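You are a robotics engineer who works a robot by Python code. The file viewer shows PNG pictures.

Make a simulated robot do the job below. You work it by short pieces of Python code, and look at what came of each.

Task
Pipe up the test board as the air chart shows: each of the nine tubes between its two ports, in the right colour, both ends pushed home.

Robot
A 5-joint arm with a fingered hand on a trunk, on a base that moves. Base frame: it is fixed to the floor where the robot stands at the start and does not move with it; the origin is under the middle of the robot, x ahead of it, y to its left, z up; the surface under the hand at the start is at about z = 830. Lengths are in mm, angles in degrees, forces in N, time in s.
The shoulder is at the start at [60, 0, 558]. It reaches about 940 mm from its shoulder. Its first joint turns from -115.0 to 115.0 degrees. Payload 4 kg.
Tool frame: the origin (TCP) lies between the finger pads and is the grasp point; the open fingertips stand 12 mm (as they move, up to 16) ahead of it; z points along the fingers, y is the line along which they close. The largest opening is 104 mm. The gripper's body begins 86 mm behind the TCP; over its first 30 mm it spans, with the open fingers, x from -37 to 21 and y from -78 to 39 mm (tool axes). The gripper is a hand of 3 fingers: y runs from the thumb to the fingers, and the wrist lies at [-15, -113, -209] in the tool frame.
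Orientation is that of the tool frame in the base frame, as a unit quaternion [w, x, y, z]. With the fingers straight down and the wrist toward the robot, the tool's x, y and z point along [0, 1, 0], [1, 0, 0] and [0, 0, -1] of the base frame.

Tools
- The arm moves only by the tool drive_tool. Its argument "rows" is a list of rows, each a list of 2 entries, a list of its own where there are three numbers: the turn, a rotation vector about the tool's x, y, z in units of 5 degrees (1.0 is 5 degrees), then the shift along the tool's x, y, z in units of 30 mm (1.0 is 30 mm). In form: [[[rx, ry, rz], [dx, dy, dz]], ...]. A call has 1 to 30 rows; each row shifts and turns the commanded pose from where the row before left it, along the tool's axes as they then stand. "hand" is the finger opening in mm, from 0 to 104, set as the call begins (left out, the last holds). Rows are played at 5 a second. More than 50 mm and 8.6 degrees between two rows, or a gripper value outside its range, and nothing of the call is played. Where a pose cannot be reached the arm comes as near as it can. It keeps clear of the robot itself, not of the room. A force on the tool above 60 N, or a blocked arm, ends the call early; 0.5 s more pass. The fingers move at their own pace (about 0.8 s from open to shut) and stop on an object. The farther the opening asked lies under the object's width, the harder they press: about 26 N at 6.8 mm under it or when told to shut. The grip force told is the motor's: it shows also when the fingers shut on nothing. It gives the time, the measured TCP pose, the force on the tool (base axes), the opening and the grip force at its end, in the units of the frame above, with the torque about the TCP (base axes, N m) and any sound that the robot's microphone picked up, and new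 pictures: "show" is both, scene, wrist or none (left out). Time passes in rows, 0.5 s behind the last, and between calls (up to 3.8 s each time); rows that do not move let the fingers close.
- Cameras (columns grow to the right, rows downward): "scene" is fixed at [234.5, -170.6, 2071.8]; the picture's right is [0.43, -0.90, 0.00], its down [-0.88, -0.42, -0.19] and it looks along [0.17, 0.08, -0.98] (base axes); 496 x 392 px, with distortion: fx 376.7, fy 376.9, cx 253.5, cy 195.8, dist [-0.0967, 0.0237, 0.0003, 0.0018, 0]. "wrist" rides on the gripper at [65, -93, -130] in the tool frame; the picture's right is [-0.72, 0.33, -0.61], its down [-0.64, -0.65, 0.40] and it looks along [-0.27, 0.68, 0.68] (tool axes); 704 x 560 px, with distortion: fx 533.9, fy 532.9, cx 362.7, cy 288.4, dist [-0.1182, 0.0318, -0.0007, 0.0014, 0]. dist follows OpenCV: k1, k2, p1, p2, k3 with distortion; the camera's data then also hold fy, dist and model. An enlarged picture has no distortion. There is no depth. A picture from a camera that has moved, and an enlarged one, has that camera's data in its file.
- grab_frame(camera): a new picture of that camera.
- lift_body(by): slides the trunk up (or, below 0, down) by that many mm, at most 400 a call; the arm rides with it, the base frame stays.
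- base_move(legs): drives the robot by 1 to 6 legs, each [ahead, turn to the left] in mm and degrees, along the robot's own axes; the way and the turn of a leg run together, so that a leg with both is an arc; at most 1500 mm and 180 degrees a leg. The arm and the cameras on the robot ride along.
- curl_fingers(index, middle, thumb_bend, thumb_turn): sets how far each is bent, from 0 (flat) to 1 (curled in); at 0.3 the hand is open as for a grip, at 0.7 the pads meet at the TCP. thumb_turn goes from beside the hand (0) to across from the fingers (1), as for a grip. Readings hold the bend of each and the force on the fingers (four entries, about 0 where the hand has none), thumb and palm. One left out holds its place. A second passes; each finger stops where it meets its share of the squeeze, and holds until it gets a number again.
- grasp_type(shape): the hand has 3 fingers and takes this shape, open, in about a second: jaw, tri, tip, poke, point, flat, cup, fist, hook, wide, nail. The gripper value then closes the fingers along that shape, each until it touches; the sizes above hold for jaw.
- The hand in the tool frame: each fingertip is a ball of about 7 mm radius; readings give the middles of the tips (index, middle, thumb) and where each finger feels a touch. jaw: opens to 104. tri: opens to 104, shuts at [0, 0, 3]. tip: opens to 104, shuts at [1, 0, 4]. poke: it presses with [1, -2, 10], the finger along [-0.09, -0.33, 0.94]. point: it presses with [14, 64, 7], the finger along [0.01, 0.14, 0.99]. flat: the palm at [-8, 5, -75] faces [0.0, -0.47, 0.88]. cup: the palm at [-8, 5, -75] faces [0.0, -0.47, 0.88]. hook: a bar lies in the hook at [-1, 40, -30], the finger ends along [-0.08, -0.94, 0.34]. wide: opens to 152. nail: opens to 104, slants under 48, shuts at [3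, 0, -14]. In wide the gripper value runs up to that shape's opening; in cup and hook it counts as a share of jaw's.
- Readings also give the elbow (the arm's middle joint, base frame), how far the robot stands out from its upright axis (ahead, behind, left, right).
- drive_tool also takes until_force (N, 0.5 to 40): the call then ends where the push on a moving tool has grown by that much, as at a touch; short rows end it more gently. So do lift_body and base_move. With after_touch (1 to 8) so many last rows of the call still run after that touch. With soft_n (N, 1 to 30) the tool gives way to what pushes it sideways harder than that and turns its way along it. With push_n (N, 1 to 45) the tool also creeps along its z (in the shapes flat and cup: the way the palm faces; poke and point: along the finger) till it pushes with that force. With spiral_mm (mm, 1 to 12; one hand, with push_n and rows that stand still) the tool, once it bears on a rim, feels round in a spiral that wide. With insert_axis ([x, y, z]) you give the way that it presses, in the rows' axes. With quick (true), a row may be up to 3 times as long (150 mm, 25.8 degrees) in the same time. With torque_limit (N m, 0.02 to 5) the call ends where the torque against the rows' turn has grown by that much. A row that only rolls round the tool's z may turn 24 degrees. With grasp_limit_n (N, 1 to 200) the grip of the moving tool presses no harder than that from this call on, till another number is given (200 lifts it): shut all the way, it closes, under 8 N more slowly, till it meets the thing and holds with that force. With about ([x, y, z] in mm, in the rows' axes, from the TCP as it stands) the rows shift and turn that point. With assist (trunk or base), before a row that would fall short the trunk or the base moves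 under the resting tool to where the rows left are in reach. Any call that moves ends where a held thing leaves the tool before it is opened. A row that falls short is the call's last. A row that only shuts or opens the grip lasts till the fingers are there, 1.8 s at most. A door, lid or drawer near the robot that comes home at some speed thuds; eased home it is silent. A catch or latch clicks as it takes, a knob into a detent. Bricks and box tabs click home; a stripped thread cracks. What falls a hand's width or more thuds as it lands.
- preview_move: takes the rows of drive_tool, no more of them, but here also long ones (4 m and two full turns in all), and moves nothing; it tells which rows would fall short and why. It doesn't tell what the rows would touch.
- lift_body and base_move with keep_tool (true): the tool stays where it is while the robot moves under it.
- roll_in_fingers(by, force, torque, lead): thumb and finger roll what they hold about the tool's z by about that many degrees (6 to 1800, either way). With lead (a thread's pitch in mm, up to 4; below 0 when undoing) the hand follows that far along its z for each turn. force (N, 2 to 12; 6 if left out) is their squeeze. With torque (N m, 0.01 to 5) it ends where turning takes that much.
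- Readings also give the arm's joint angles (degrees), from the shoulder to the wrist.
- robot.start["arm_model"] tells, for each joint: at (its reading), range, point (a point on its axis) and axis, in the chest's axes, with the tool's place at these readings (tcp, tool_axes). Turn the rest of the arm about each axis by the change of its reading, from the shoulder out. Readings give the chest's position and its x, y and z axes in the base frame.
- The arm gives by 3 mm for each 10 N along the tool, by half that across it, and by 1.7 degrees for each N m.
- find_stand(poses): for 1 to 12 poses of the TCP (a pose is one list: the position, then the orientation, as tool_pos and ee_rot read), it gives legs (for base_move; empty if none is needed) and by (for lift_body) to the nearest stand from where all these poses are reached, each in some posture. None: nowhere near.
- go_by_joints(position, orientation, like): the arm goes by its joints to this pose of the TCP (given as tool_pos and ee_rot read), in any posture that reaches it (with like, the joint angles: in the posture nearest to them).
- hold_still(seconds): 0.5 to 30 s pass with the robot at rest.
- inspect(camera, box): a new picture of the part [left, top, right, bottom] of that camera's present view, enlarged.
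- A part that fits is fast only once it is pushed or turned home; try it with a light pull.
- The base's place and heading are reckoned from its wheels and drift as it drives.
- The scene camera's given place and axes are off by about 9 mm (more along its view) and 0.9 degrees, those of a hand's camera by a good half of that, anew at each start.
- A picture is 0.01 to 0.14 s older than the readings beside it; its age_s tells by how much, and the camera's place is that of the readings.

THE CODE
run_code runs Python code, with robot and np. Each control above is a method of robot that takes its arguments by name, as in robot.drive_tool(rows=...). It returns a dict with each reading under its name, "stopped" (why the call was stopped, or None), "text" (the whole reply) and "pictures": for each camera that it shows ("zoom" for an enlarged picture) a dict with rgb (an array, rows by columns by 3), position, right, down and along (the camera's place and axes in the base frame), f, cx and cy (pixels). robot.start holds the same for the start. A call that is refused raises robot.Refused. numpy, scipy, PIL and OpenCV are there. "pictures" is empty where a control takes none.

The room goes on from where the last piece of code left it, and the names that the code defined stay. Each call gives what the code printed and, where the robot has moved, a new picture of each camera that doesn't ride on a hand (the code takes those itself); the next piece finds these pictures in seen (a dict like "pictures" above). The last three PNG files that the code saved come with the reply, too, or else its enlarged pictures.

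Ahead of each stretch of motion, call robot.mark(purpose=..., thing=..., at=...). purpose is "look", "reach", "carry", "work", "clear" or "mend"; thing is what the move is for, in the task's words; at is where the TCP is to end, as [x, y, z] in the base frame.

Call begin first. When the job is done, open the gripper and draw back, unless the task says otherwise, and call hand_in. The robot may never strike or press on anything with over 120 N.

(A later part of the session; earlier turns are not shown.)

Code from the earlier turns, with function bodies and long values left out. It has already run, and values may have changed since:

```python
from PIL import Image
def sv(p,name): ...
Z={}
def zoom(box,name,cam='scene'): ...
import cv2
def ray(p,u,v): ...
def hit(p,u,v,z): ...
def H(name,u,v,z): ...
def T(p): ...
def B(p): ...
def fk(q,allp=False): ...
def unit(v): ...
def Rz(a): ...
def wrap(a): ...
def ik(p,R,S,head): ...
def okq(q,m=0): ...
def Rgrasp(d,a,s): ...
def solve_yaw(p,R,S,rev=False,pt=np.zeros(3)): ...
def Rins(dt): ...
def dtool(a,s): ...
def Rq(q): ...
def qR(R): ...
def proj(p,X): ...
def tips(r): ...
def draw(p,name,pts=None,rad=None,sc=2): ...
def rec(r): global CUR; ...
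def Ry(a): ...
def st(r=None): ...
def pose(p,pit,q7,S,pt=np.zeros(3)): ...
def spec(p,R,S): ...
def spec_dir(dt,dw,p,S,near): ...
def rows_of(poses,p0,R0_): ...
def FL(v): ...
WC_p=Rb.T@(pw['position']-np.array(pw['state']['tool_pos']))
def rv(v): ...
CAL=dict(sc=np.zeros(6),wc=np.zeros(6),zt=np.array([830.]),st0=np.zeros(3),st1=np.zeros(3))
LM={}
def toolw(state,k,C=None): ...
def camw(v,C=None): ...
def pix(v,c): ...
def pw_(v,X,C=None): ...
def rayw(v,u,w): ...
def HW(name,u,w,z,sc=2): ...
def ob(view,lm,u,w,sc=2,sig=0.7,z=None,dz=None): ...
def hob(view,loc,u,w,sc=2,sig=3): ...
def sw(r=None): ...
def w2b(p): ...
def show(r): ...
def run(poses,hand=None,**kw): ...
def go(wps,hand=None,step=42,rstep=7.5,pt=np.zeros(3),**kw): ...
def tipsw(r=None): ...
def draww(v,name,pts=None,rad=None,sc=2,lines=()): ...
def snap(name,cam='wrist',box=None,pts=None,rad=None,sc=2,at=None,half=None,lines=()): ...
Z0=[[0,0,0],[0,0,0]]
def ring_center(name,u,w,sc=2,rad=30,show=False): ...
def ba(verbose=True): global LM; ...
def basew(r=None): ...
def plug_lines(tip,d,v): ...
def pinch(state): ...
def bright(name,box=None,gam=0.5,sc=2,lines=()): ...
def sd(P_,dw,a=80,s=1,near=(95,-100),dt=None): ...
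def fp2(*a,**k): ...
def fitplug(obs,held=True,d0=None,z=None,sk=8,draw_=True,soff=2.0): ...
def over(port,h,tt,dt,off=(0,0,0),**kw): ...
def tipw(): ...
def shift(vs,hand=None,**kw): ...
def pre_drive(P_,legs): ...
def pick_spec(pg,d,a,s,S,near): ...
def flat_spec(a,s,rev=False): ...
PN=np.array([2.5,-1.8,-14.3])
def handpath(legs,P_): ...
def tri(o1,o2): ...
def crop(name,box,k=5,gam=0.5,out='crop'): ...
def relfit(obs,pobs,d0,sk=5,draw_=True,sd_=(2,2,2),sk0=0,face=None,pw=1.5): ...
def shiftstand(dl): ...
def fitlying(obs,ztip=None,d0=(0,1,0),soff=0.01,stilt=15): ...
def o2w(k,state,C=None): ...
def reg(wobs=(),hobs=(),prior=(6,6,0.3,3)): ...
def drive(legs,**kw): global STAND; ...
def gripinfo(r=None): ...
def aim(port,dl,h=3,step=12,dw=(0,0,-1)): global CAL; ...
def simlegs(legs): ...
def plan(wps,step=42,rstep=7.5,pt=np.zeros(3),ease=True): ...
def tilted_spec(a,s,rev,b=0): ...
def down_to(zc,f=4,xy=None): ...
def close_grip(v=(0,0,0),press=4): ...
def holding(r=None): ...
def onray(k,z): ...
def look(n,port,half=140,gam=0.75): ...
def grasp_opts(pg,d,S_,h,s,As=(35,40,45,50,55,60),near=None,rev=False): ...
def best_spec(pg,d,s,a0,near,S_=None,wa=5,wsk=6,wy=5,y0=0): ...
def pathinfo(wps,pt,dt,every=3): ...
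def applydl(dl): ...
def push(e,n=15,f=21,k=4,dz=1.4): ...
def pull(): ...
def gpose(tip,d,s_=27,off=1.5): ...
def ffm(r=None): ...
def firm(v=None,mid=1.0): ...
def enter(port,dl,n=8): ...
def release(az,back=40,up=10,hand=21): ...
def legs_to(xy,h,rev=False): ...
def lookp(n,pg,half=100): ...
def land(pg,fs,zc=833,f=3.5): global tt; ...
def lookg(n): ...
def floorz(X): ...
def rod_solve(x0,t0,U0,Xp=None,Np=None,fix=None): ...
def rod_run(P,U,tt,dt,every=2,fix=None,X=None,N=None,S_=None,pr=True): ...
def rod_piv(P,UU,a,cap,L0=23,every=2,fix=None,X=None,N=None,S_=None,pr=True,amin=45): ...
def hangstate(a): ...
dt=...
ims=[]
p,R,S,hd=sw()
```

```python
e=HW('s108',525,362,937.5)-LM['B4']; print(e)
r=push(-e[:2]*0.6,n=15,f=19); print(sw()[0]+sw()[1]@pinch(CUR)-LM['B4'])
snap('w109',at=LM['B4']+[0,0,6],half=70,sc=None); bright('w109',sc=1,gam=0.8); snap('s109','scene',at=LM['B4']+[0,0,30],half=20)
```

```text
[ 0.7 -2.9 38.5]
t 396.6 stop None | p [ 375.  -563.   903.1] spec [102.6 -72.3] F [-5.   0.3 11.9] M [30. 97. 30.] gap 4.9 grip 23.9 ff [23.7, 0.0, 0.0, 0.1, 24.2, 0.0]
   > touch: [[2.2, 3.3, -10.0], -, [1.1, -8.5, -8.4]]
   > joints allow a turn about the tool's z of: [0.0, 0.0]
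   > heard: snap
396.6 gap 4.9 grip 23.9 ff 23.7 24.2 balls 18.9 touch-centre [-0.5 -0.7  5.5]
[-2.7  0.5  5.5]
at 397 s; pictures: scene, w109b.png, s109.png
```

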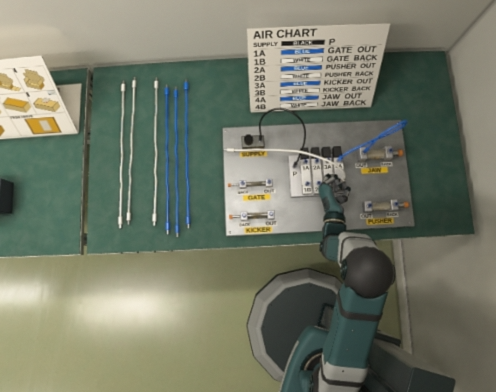

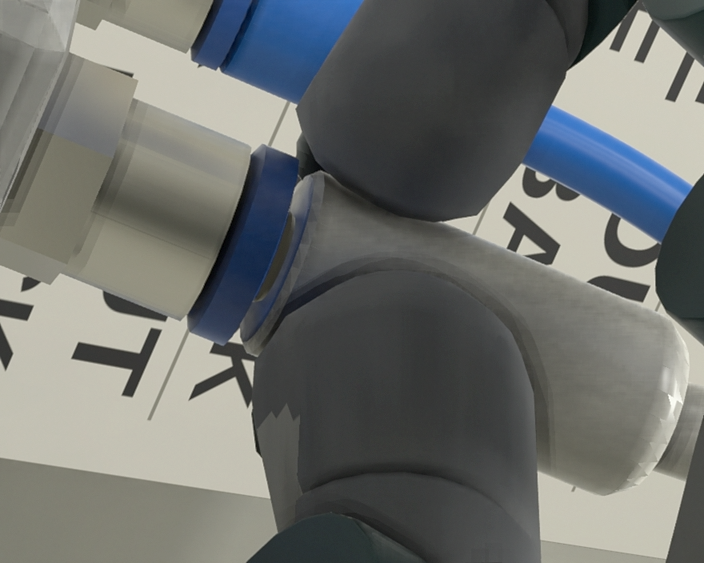

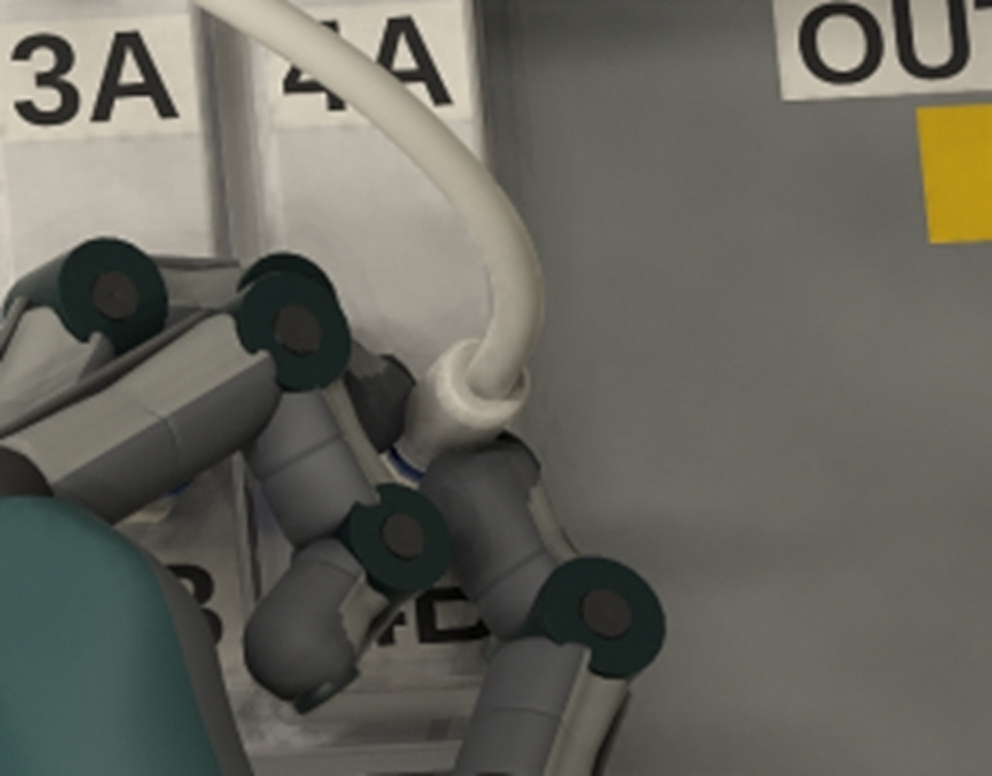

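```python
print(HW('s109',484,385,925)-LM['B4'])
r=shift([[0.5,0,4],[1,0,8],[1,0,10],[1,0,10],[1,0,10]]); gripinfo()
snap('w110',at=LM['B4']+[0,0,6],half=70,sc=None); bright('w110',sc=1,gam=0.8); snap('s110','scene',at=LM['B4']+[0,0,30],half=20)
```

```text
[ 0.7 -0.7 26. ]
t 397.7 stop None | p [ 376.2 -563.8  906.1] spec [103.  -72.5] F [-3.8  2.2 -7.2] M [-108.  -32.   30.] gap 4.5 grip 22.3 ff [21.8, 0.1, 0.0, 0.0, 22.1, 0.0]
   > mean force: [-3.81, -1.02, -6.78]
   > touch: [[1.1, 3.3, -9.6], -, [0.6, -8.1, -8.4]]
   > joints allow a turn about the tool's z of: [0.0, 0.0]
397.7 gap 4.5 grip 22.3 ff 21.8 22.1 balls 20.0 touch-centre [-2.2  1.2  6.6]
at 398 s; pictures: scene, w110b.png, s110.png
```

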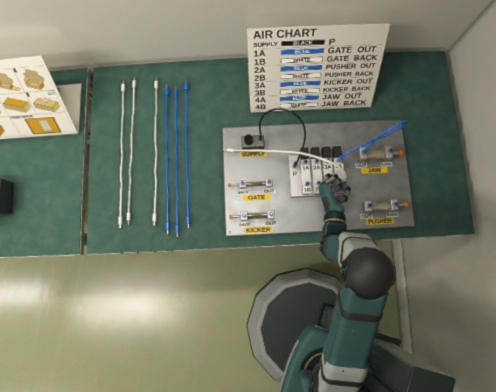

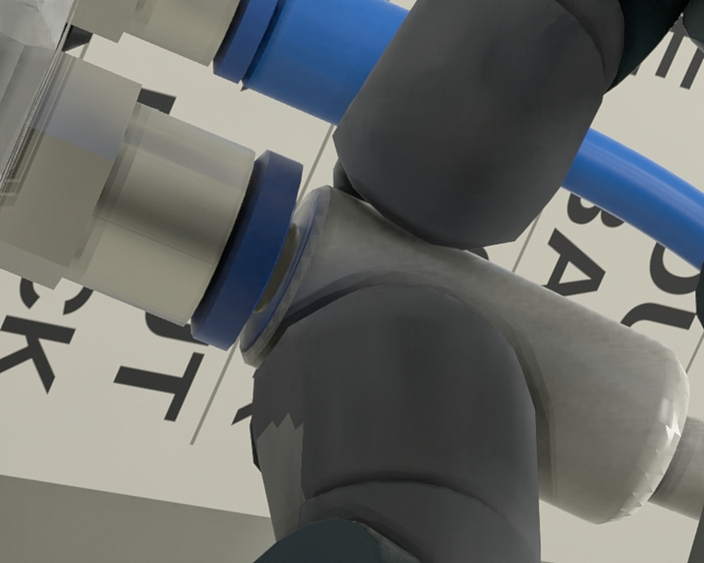

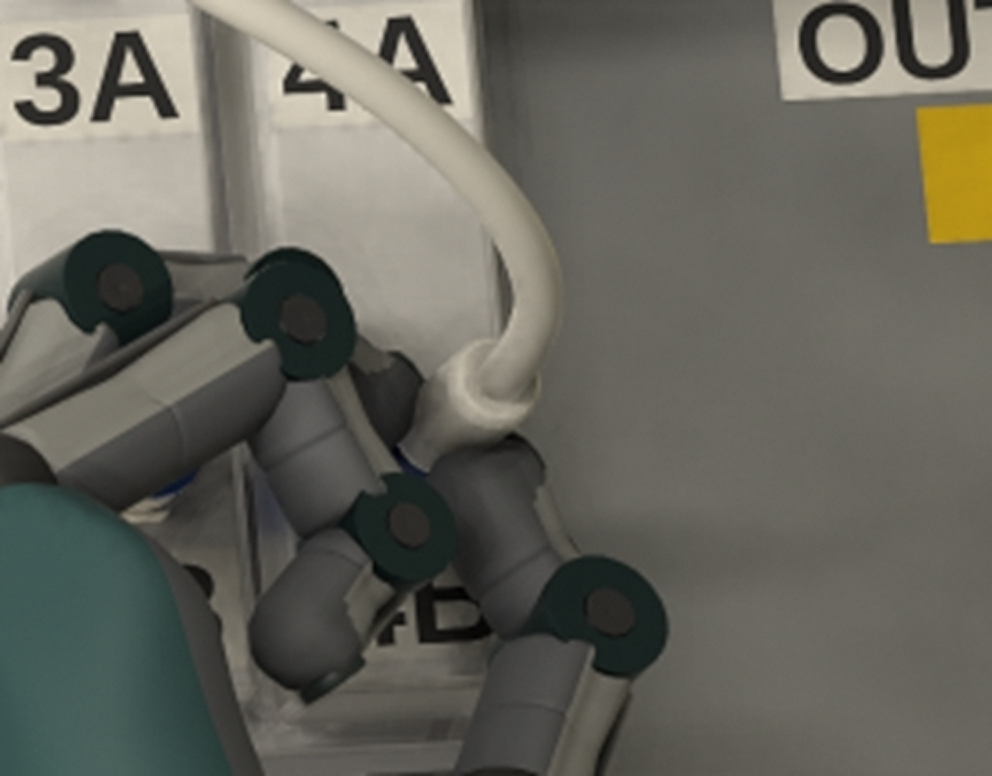

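```python
r=release(160,back=40,up=16)
snap('w111',at=LM['B4']+[0,0,6],half=70,sc=None); bright('w111',sc=1,gam=0.8); snap('s111o','scene',box=[170,100,420,250])
```

```text
t 398.9 stop None | p [ 377.2 -564.   907.1] spec [102.8 -72.5] F [0.  0.  0.4] M [-22.   1.  30.] gap 22.6 grip 0.0 ff [0.0, 0.0, 0.0, 0.0, 0.0, 0.1]
   > joints allow a turn about the tool's z of: [0.0, 0.0]
t 400.4 stop None | p [ 344.5 -542.9  921.8] spec [102.8 -72.3] F [0.3 0.3 0. ] M [ -1. -22.  10.] gap 20.5 grip 0.0 ff [0.0, 0.0, 0.0, 0.0, 0.0, 0.0]
   > joints allow a turn about the tool's z of: [0.0, 0.0]
at 400 s; pictures: scene, w111b.png, s111o.png
```

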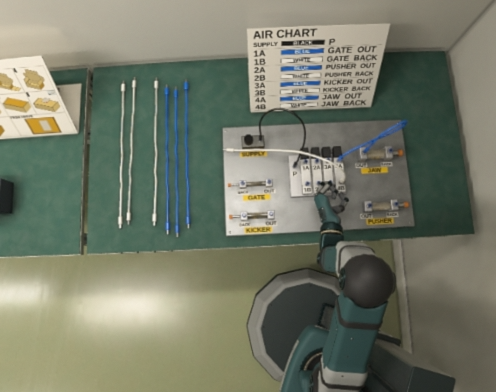

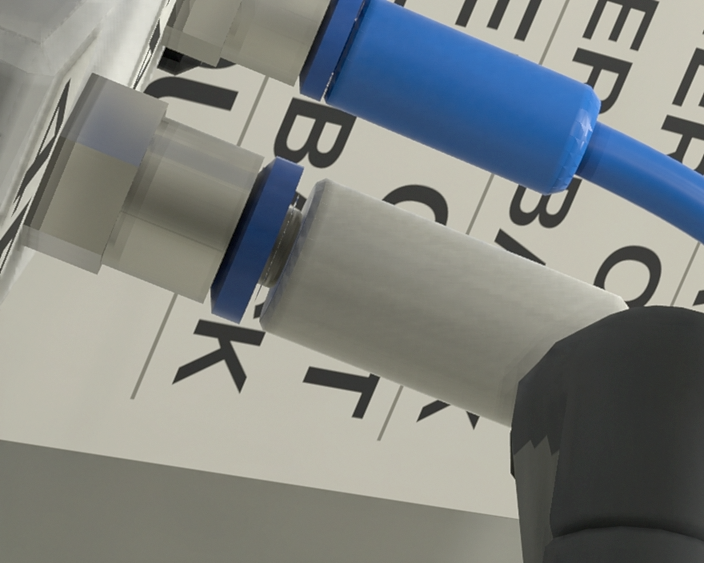

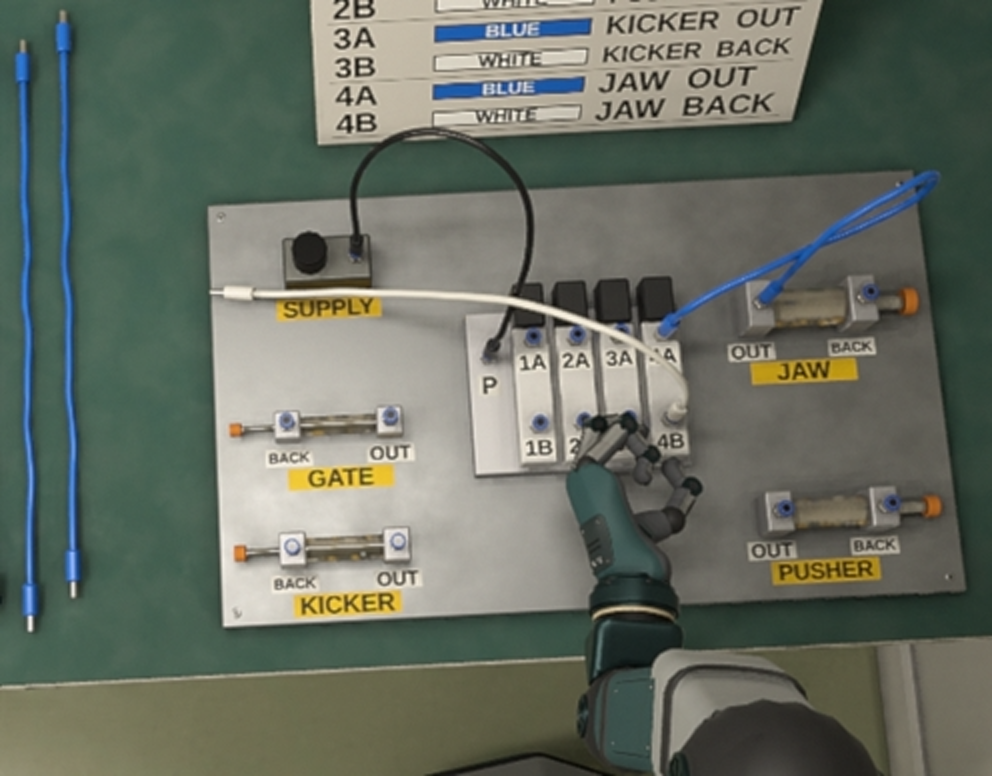

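```python
p,R,S,hd=sw(); pit,q7=spec(p,R,S); tgt=np.array([376.3,-564.8,915.]); h=unit(np.r_[R[:2,2],0])
robot.mark(purpose='mend',thing='white tube, press plug in 4B fully home',at=w2b(tgt))
r=go([(tgt-14*h+[0,0,2],pit,q7),(tgt,pit,q7)],step=14,hand=21)
lookg(112)
```

```text
t 401.6 stop None | p [ 376.7 -567.   916. ] spec [102.8 -72.6] F [1.3 0.4 0. ] M [-41. -12. -10.] gap 20.5 grip 0.0 ff [0.0, 0.0, 0.1, 0.1, 0.0, 0.1]
   > joints allow a turn about the tool's z of: [0.0, 0.0]
at 402 s; pictures: scene, w112b.png, s112.png
```

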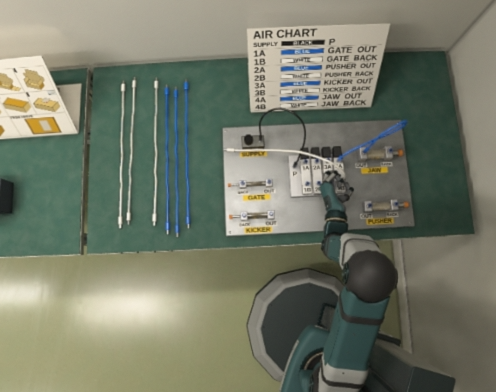

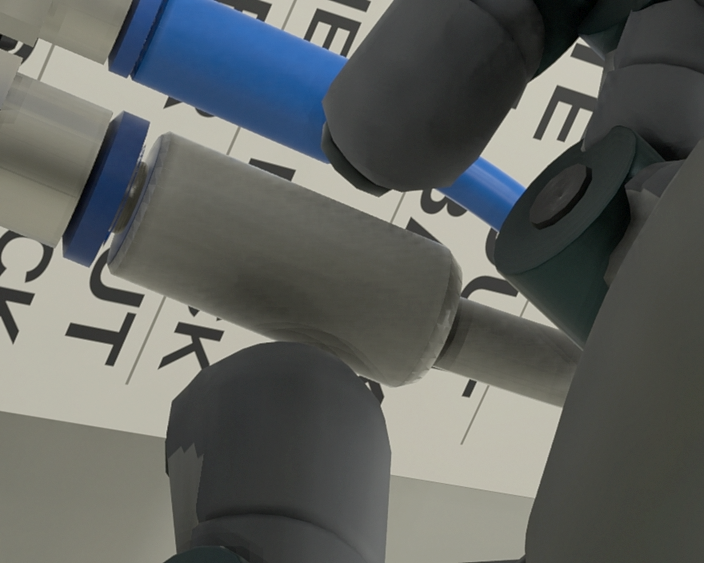

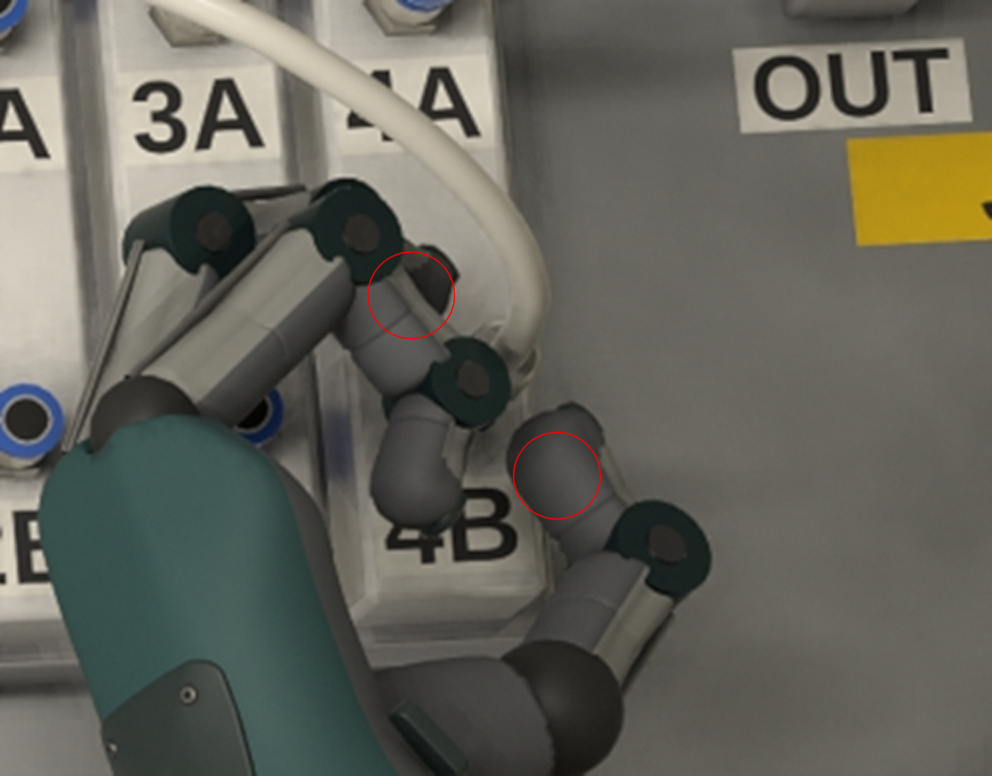

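```python
tt=PN.copy()
r=rec(robot.drive_tool(rows=[Z0],hand=0)); gripinfo()
r=shift([[0,0,-1.2*i] for i in range(1,11)],until_force=19); gripinfo()
snap('w113',at=LM['B4']+[0,0,8],half=70,sc=None); bright('w113',sc=1,gam=0.8)
```

```text
403.2 gap 4.4 grip 26.1 ff 22.4 21.7 balls 20.5 touch-centre [0.8 0.1 2.6]
t 405.6 stop None | p [ 375.2 -566.2  911. ] spec [102.3 -72.4] F [-0.9 -0.6 17.3] M [135. 143. -40.] gap 4.1 grip 26.0 ff [25.4, 0.1, 0.1, 0.0, 23.4, 0.1]
   > touch: [[3.6, 3.9, -11.5], -, [2.2, -7.0, -10.6]]
   > joints allow a turn about the tool's z of: [0.0, 0.0]
405.6 gap 4.1 grip 26.0 ff 25.4 23.4 balls 20.6 touch-centre [2.2 0.2 3.1]
at 406 s; pictures: scene, w113b.png
```

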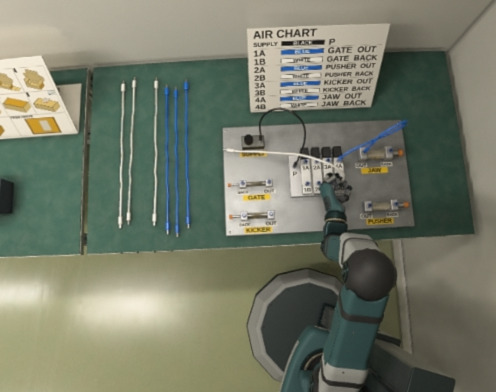

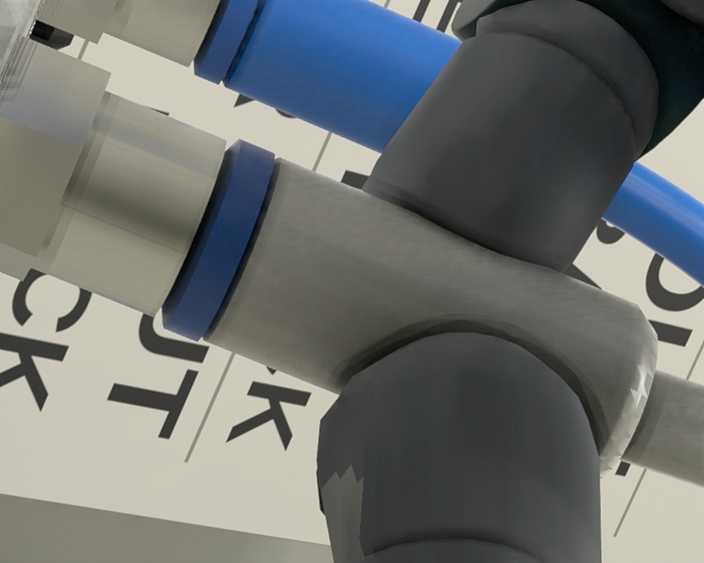

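```python
r=shift([[0,0,3.5],[0,0,7]])
def release(az,back=40,up=10,hand=21,dz=-2):
    p,R,S,hd=sw(); h0=-unit(np.r_[R[:2,2],0]); h=np.array([np.cos(np.radians(az)),np.sin(np.radians(az)),0])
    robot.mark(purpose='clear',thing='tube plug',at=w2b(p+back*h+[0,0,up]))
    z=np.array([0,0,dz]); return shift([z*0.7,z,z+h0*1,z+h0*7+[0,0,2],z+h0*14+h*(back-16)*0.3+[0,0,up*0.6],z+h0*16+h*(back-16)+[0,0,up]],hand=hand)
r=release(160,back=40,up=22,dz=0)
snap('w114',at=LM['B4']+[0,0,8],half=70,sc=None); bright('w114',sc=1,gam=0.8); snap('s114','scene',at=[503,-215,843],half=30)
```

```text
t 406.2 stop None | p [ 376.8 -565.8  911.5] spec [102.7 -72.5] F [-0.3  0.4  2.3] M [-33.  86.  20.] gap 3.6 grip 25.7 ff [25.1, 0.1, 0.0, 0.1, 23.7, 0.0]
   > touch: [[3.3, 4.4, -11.4], -, [3.8, -7.7, -11.8]]
   > joints allow a turn about the tool's z of: [0.0, 0.0]
t 407.9 stop None | p [ 345.  -545.   934.5] spec [102.8 -72.3] F [-0.2  0.5 -0.9] M [-62.  11.  30.] gap 22.0 grip 0.0 ff [0.0, 0.1, 0.0, 0.0, 0.0, 0.0]
   > joints allow a turn about the tool's z of: [0.0, 0.0]
at 408 s; pictures: scene, w114b.png, s114.png
```

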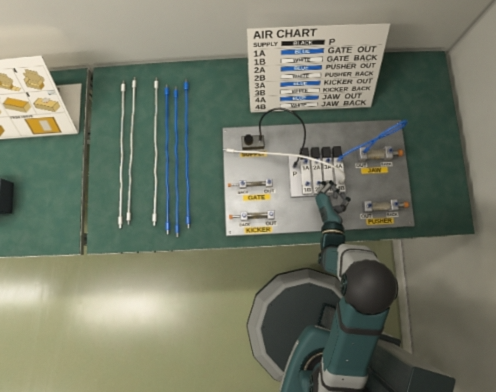

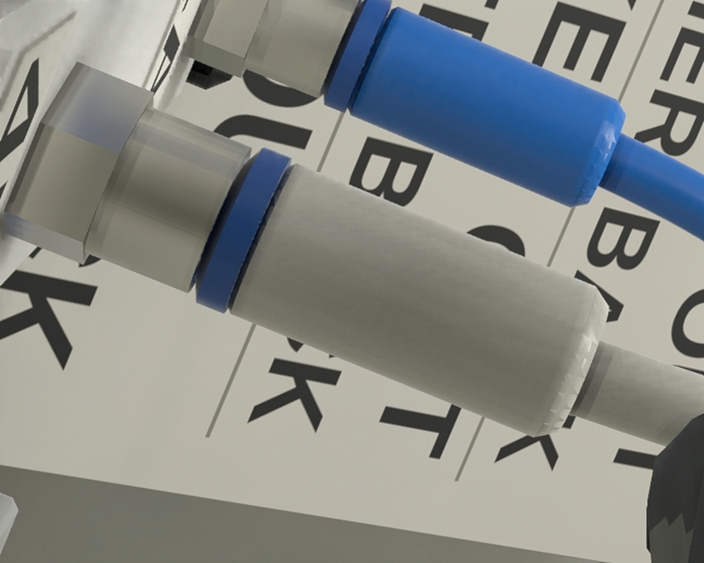

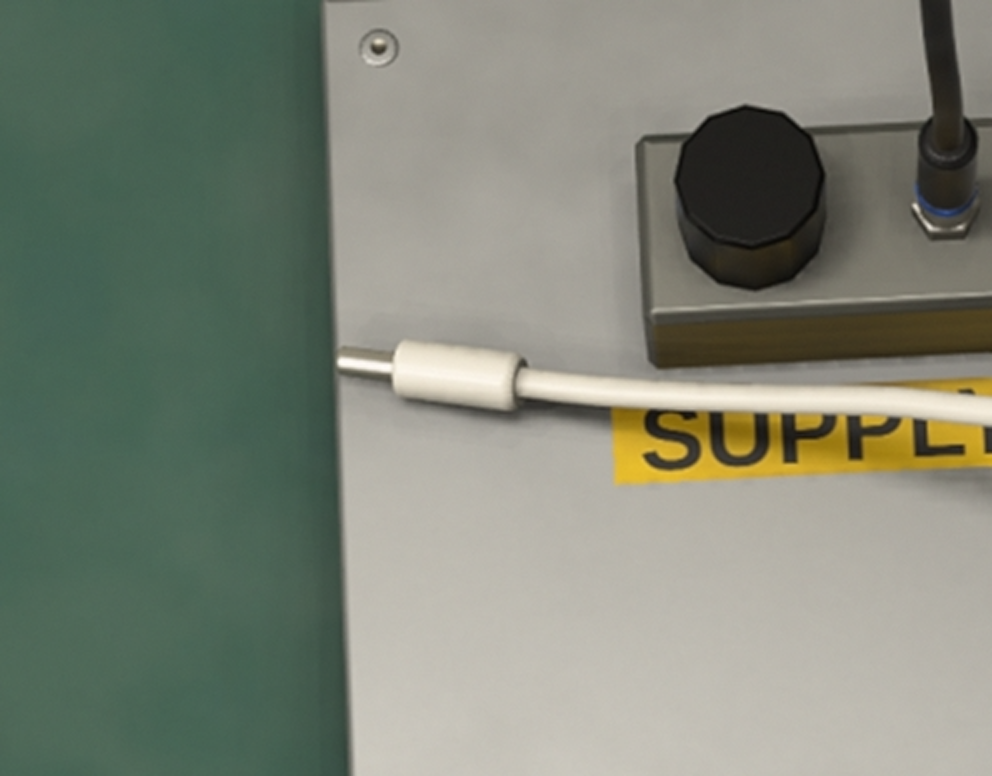

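```python
tip,d=fitlying([('s114',0,338,360,2),('s114',14,400,367,2),('s114',40,518,383,2)],ztip=838,d0=[0.1,0.94,-0.3],stilt=40)
pg=tip-27*d; print(pg)
robot.mark(purpose='reach',thing='white tube, second end',at=w2b(pg+[-30,0,-12]))
st_=(143,8)
wps=[([320,-500,975],112,-58),([335,-380,1000],130,-28),([420,-240,960],142,0),(pg+[-3,2,30],*st_)]
pathinfo(wps,PN,dtool(50,1),4)
r=go(wps,pt=PN,hand=24); lookp(115,pg,120)
```

```text
cost 0.2 tip [ 511.7 -182.3  841. ] az 75.4 elev -13.4 centre [ 505.1 -207.7  847.3] woff [ 0. -0.  0.]
[ 505.1 -207.7  847.3]
pt [ 321.5 -471.   986. ] spec [117. -49.] plug az 66 el -77 y az 34 el 11 cam [ 170. -419. 1011.] wr [ 140. -447. 1117.] J [ 72.  20. 140. -42.]
pt [ 346.6 -345.2  996.7] spec [134. -21.] plug az 104 el -54 y az 24 el 7 cam [ 216. -304. 1082.] wr [ 210. -371. 1174.] J [ 60.  19. 126. -11.]
pt [ 438.3 -228.1  946. ] spec [142.   3.] plug az 104 el -38 y az 14 el 1 cam [ 335. -192. 1065.] wr [ 334. -278. 1139.] J [52. 40. 95.  7.]
pt [ 502.1 -205.7  877.3] spec [143.   8.] plug az 100 el -35 y az 10 el -0 cam [ 404. -168. 1001.] wr [ 399. -258. 1071.] J [52. 57. 76. 10.]
15 rows
t 411.5 stop None | p [ 502.9 -208.8  858.2] spec [143.2   7.9] F [ 0.5  0.2 -0.1] M [-17.  32.   0.] gap 23.4 grip 0.1 ff [0.0, 0.0, 0.0, 0.1, 0.0, 0.0]
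   > joints allow a turn about the tool's z of: [0.0, 0.0]
at 411 s; pictures: scene, w115b.png, s115.png
```

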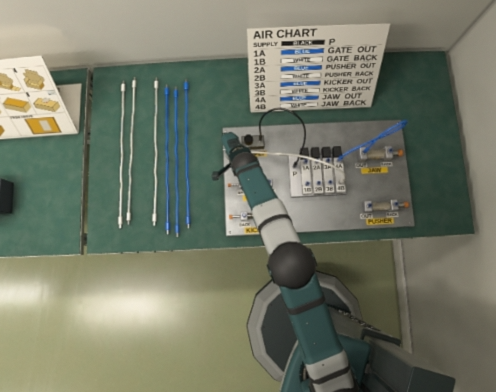

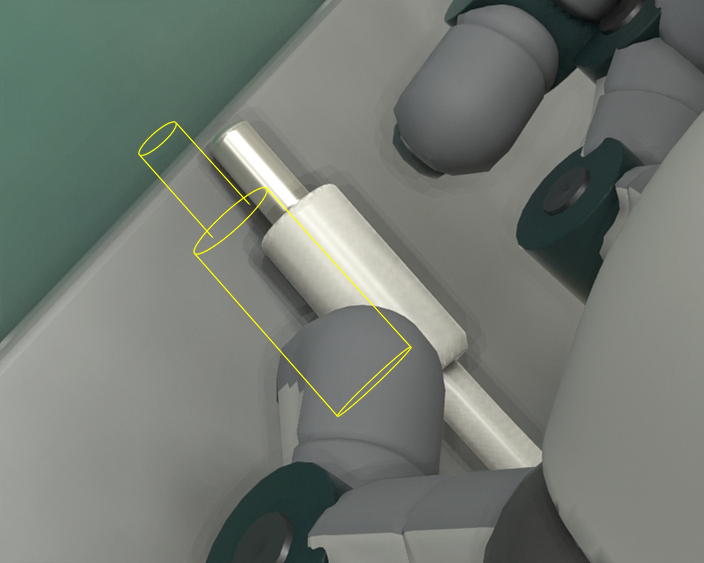

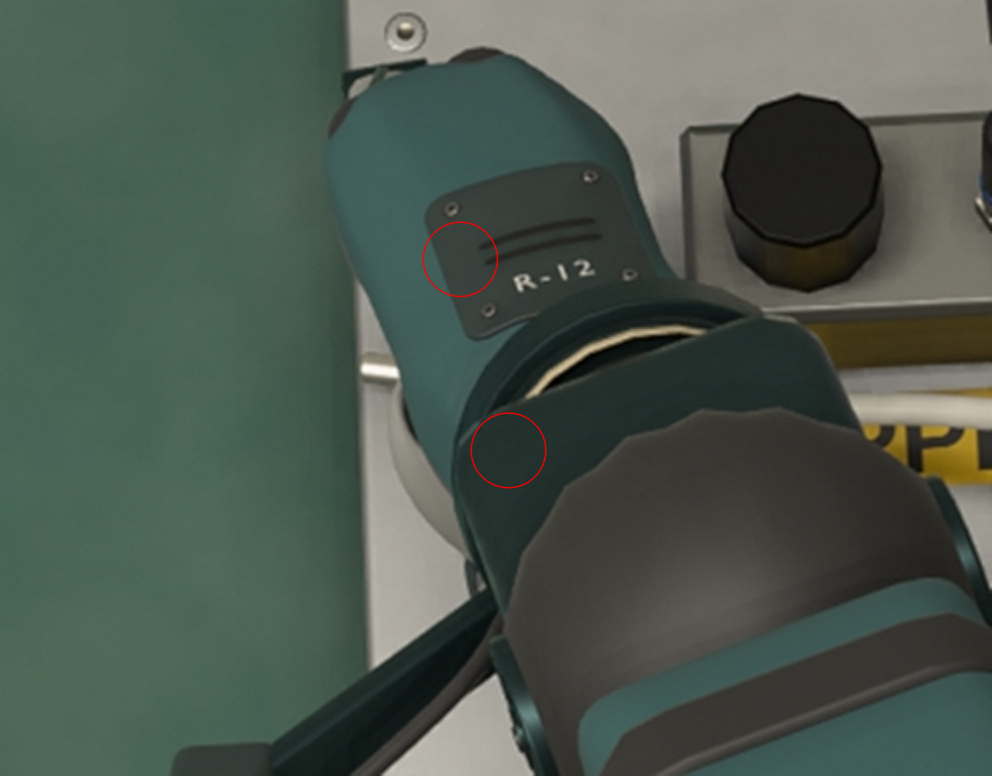

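```python
reg(wobs=[('w115',tip,228,137,1),('w115',tip-14*d,298,212,1),('w115',tip-40*d,436,376,1)],prior=(12,12,0.1,2))
pg1=pg+[-31,2,0]; d1=np.array([np.cos(np.radians(84))*np.cos(0.25),np.sin(np.radians(84))*np.cos(0.25),-np.sin(0.25)])
fs=best_spec(pg1,d1,1,50,(140,35),wy=2)
r=go([(pg+[0,0,14],*st_),(pg+[0,0,3],*st_)],pt=PN,step=8,until_force=6)
if not r['stopped']:
    r=go([(pg+[-20,1,2.5],0.7*st_[0]+0.3*fs[0],0.7*st_[1]+0.3*fs[1]),(pg1+[-6,0,2],*fs),(pg1+[0,0,2],*fs)],pt=PN,step=9,rstep=5)
print(tipsw()); lookg(116)
```

```text
reg: hand moved by [-7.6  6.3 -0.2] stand [-19.1  25.2  -2.2  -0.3] res [-0.5 -0.  -0.1  0.8  0.5 -0.7]
spec [137.6  34.2] a, skew, y tilt [53.3 -5.   0.1] q [52.3 56.5 87.5 -6.5 34.2] cam [ 387.9 -174.2  980.7] wrist [ 346.8 -272.4 1020.8]
t 413.2 stop None | p [ 508.5 -208.4  836.2] spec [143.    7.7] F [-0.1 -0.3  0. ] M [ 18. -10.  10.] gap 23.4 grip 0.0 ff [0.1, 0.0, 0.1, 0.0, 0.0, 0.0]
   > joints allow a turn about the tool's z of: [0.0, 0.0]
t 415.3 stop None | p [ 477.1 -202.6  837.1] spec [137.3  34.3] F [-0.1  0.5  0.8] M [ 18.  13. -40.] gap 23.4 grip 0.0 ff [0.0, 0.0, 0.0, 0.1, 0.0, 0.0]
   > joints allow a turn about the tool's z of: [0.0, 0.0]
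[[ 495.5 -209.2  851.7]
 [ 467.3 -227.2  877.5]
 [ 457.6 -202.5  851. ]]
at 415 s; pictures: scene, w116b.png, s116.png
```

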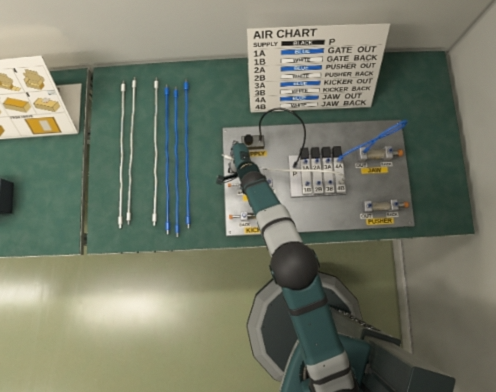

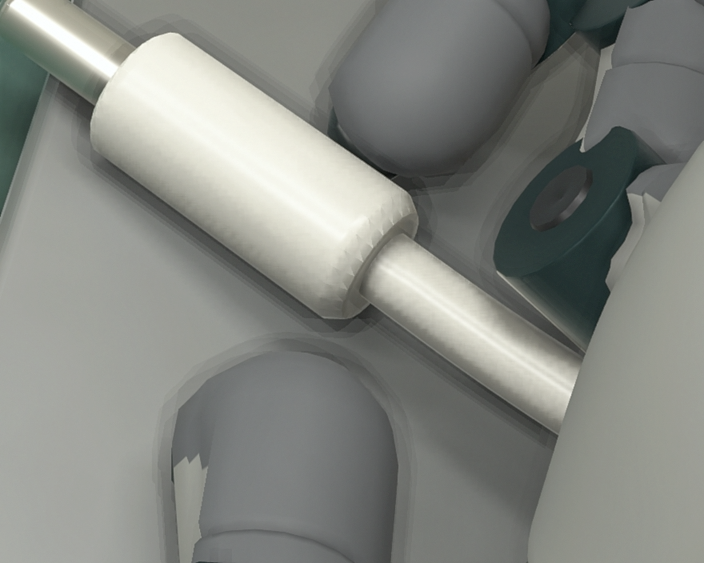

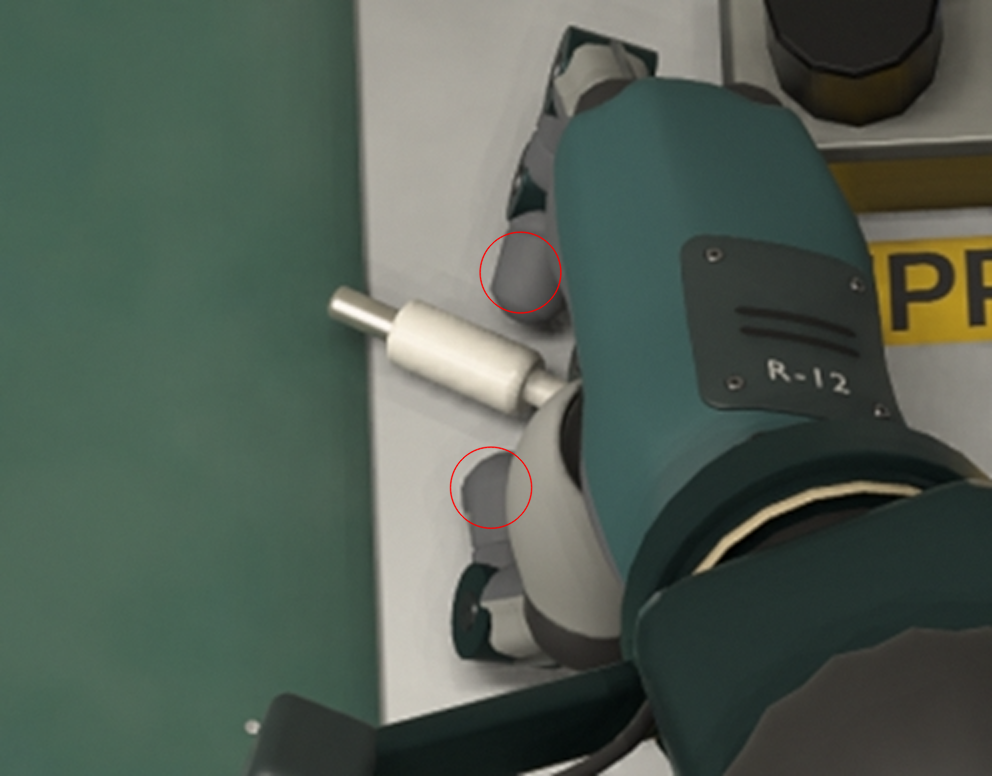

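```python
reg(hobs=[('s116',0,530,283),('s116',2,502,492)],prior=(5,5,0.1,0.5))
tip,d=fitlying([('s116',0,337,303,2),('s116',14,402,332,2),('s116',40,532,386,2),('w116',14,128,86,1),('w116',40,382,264,1)],d0=[0.5,0.85,0],stilt=20)
pg=tip-27*d; pg[2]+=1; fs=best_spec(pg,d,1,50,fs,wy=2)
r=go([(pg+[0,0,3],*fs)],pt=PN,step=6,rstep=4); r=down_to(pg[2]-6,f=3.5,xy=pg); print(tipsw()); lookg(117)
```

```text
reg: hand moved by [-1.5 -1.8 -0. ] stand [-20.6  23.5  -2.2  -0.3] res [ 0.2 -1.1 -0.3  1. ]
cost 31.2 tip [ 494.1 -175.3  845.6] az 61.1 elev -8.9 centre [ 481.2 -198.6  849.8] woff [0. 0. 0.]
spec [131.4  49.3] a, skew, y tilt [46.4  7.4 -0.4] q [ 52.   57.6  89.7 -16.   49.3] cam [ 392.4 -179.7  984.9] wrist [ 332.3 -274.8 1001.8]
t 416.8 stop None | p [ 486.4 -195.1  842.8] spec [130.8  47.8] F [-6.2 17.   9.1] M [-975. -370.   50.] gap 23.4 grip 0.1 ff [0.1, 20.0, 0.1, 0.0, 0.0, 0.0]
   > touch: [-, [-18.1, 36.4, -49.5], -]
   > joints allow a turn about the tool's z of: [0.0, 0.0]
t 417.6 stop stopped in row 1: the force on the tool changed by as much as was asked; the commanded pose now lies on the row's line, as far along as the tool got | p [ 486.3 -196.4  842.5] spec [130.9  45.9] F [-12.   30.5   5.2] M [-1293.  -516.   -10.] gap 23.4 grip 0.1 ff [0.1, 32.9, 0.0, 0.1, 0.0, 0.0]
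   > touch: [-, [-18.5, 35.3, -48.2], -]
   > joints allow a turn about the tool's z of: [0.0, 0.0]
   > stopped in row 1: the force on the tool changed by as much as was asked; the commanded pose now lies on the row's line, as far along as the tool got
[[ 502.3 -207.9  856.8]
 [ 467.9 -226.4  879.2]
 [ 465.9 -195.6  855. ]]
at 418 s; pictures: scene, w117b.png, s117.png
```

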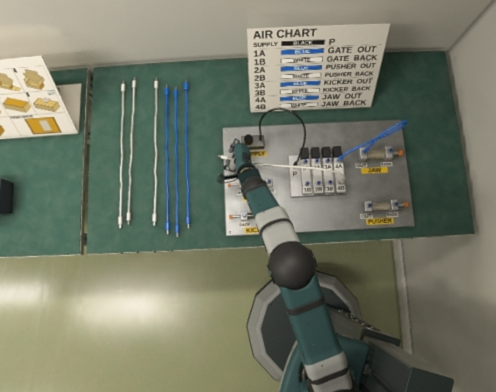

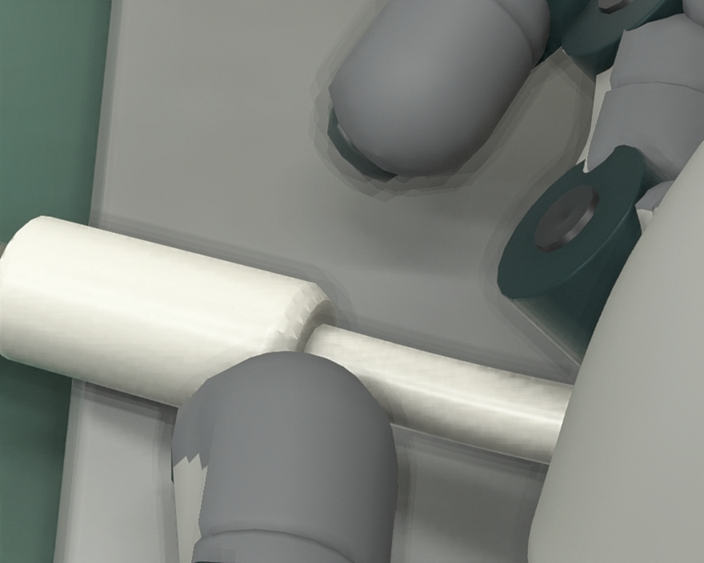

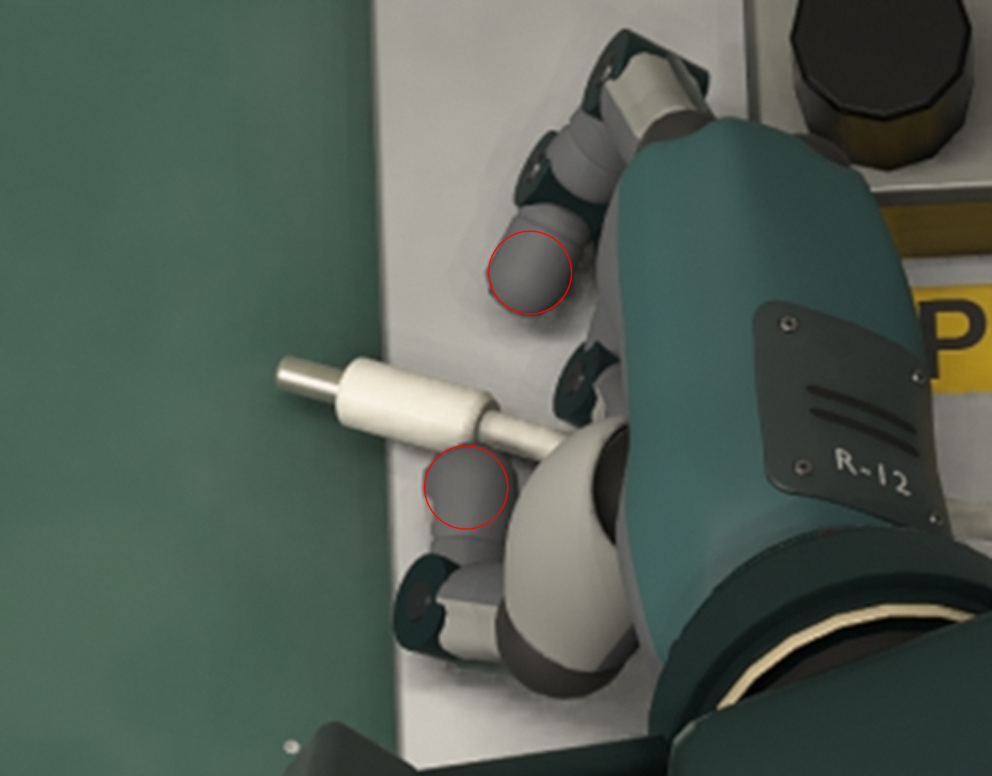

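```python
p,R,S,hd=sw(); print('contact',p+R@np.array(CUR['touch'][1]))
tip,d=fitlying([('s117',0,279,371,2),('s117',14,350,388,2),('s117',40,487,423,2)],ztip=837,d0=[0.3,0.95,0],stilt=5)
g=p+R@PN; pg=tip-30*d; 
robot.mark(purpose='mend',thing='white tube, second end',at=w2b(pg+[0,0,-12]))
r=go([(g+[-4,7,0],132,44),(np.r_[pg[:2],g[2]-1],135,38)],pt=PN,step=6,rstep=4); print(tipsw()); lookg(118)
```

```text
contact [ 504.5 -247.3  874. ]
cost 3.9 tip [ 492.4 -163.3  840. ] az 69.1 elev -12.8 centre [ 483.  -187.9  846. ] woff [-0. -0.  0.]
t 419.3 stop None | p [ 484.7 -183.4  840.3] spec [135.5  41.3] F [0.1 0.  1.3] M [ 45.  -2. -30.] gap 23.4 grip 0.2 ff [0.0, 0.1, 0.1, 0.0, 0.0, 0.0]
   > joints allow a turn about the tool's z of: [0.0, 0.0]
[[ 502.5 -192.5  854.4]
 [ 473.9 -211.3  878.6]
 [ 465.1 -183.2  854. ]]
at 420 s; pictures: scene, w118b.png, s118.png
```

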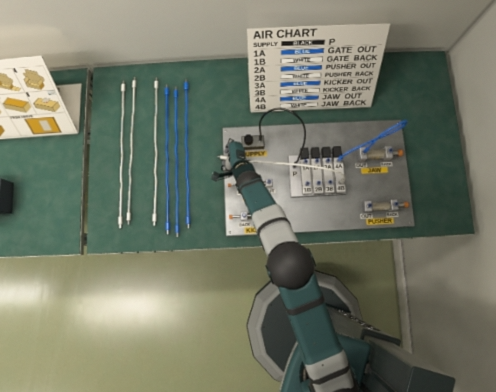

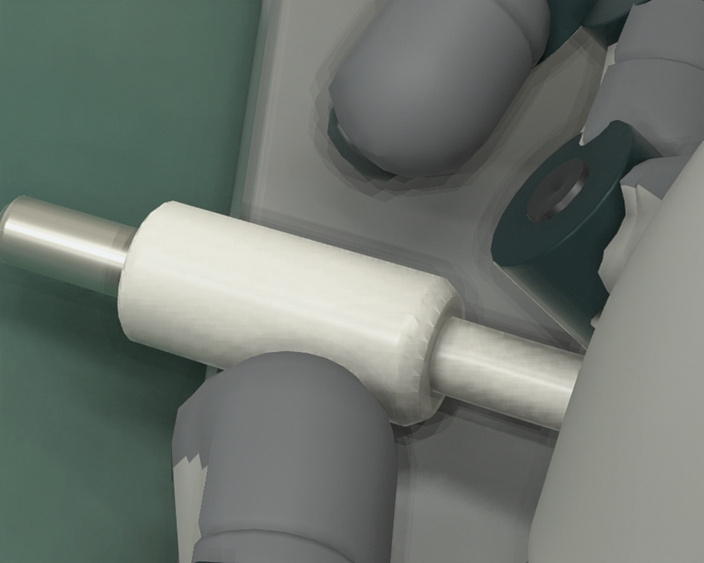

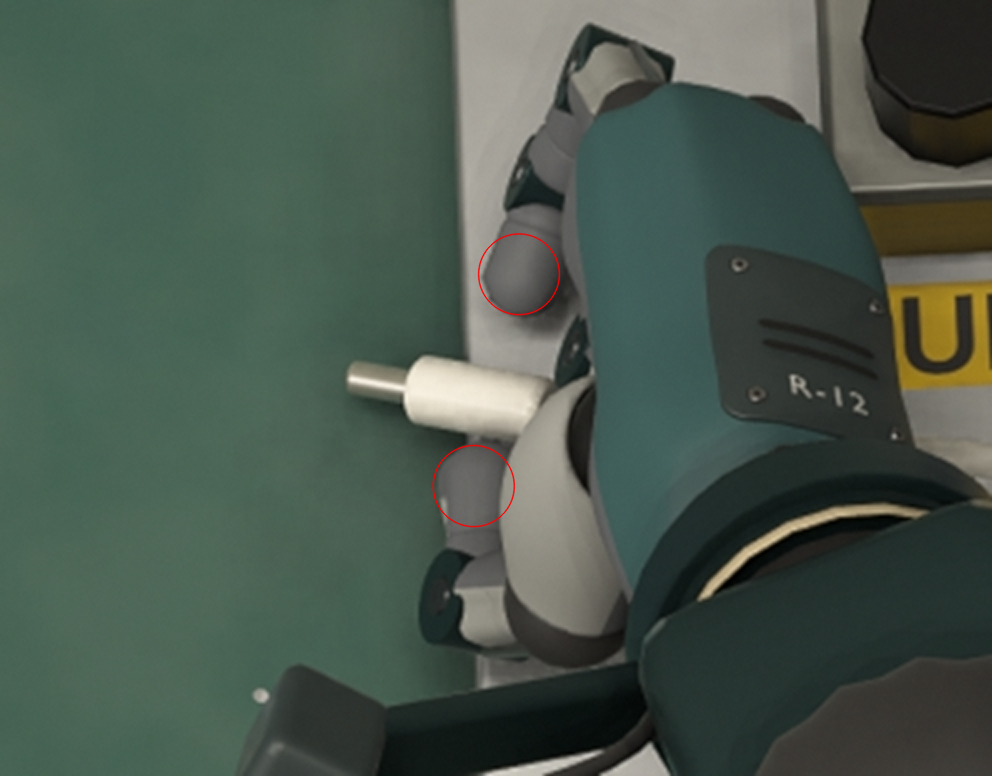

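```python
v=np.array([-1.2,2.0,0]); r=shift([v*min(1,i/2)+[0,0,-1.9*i] for i in range(1,5)],until_force=4); print(tipsw()); lookg(119)
```

```text
t 420.7 stop None | p [ 482.8 -182.8  834.6] spec [135.6  41.4] F [ 0.8 -0.1  0.9] M [  9.  -5. -10.] gap 23.4 grip 0.1 ff [0.1, 0.0, 0.0, 0.0, 0.0, 0.1]
   > joints allow a turn about the tool's z of: [0.0, 0.0]
[[ 500.6 -191.9  848.6]
 [ 471.2 -211.2  872.1]
 [ 463.2 -182.6  848.3]]
at 421 s; pictures: scene, w119b.png, s119.png
```

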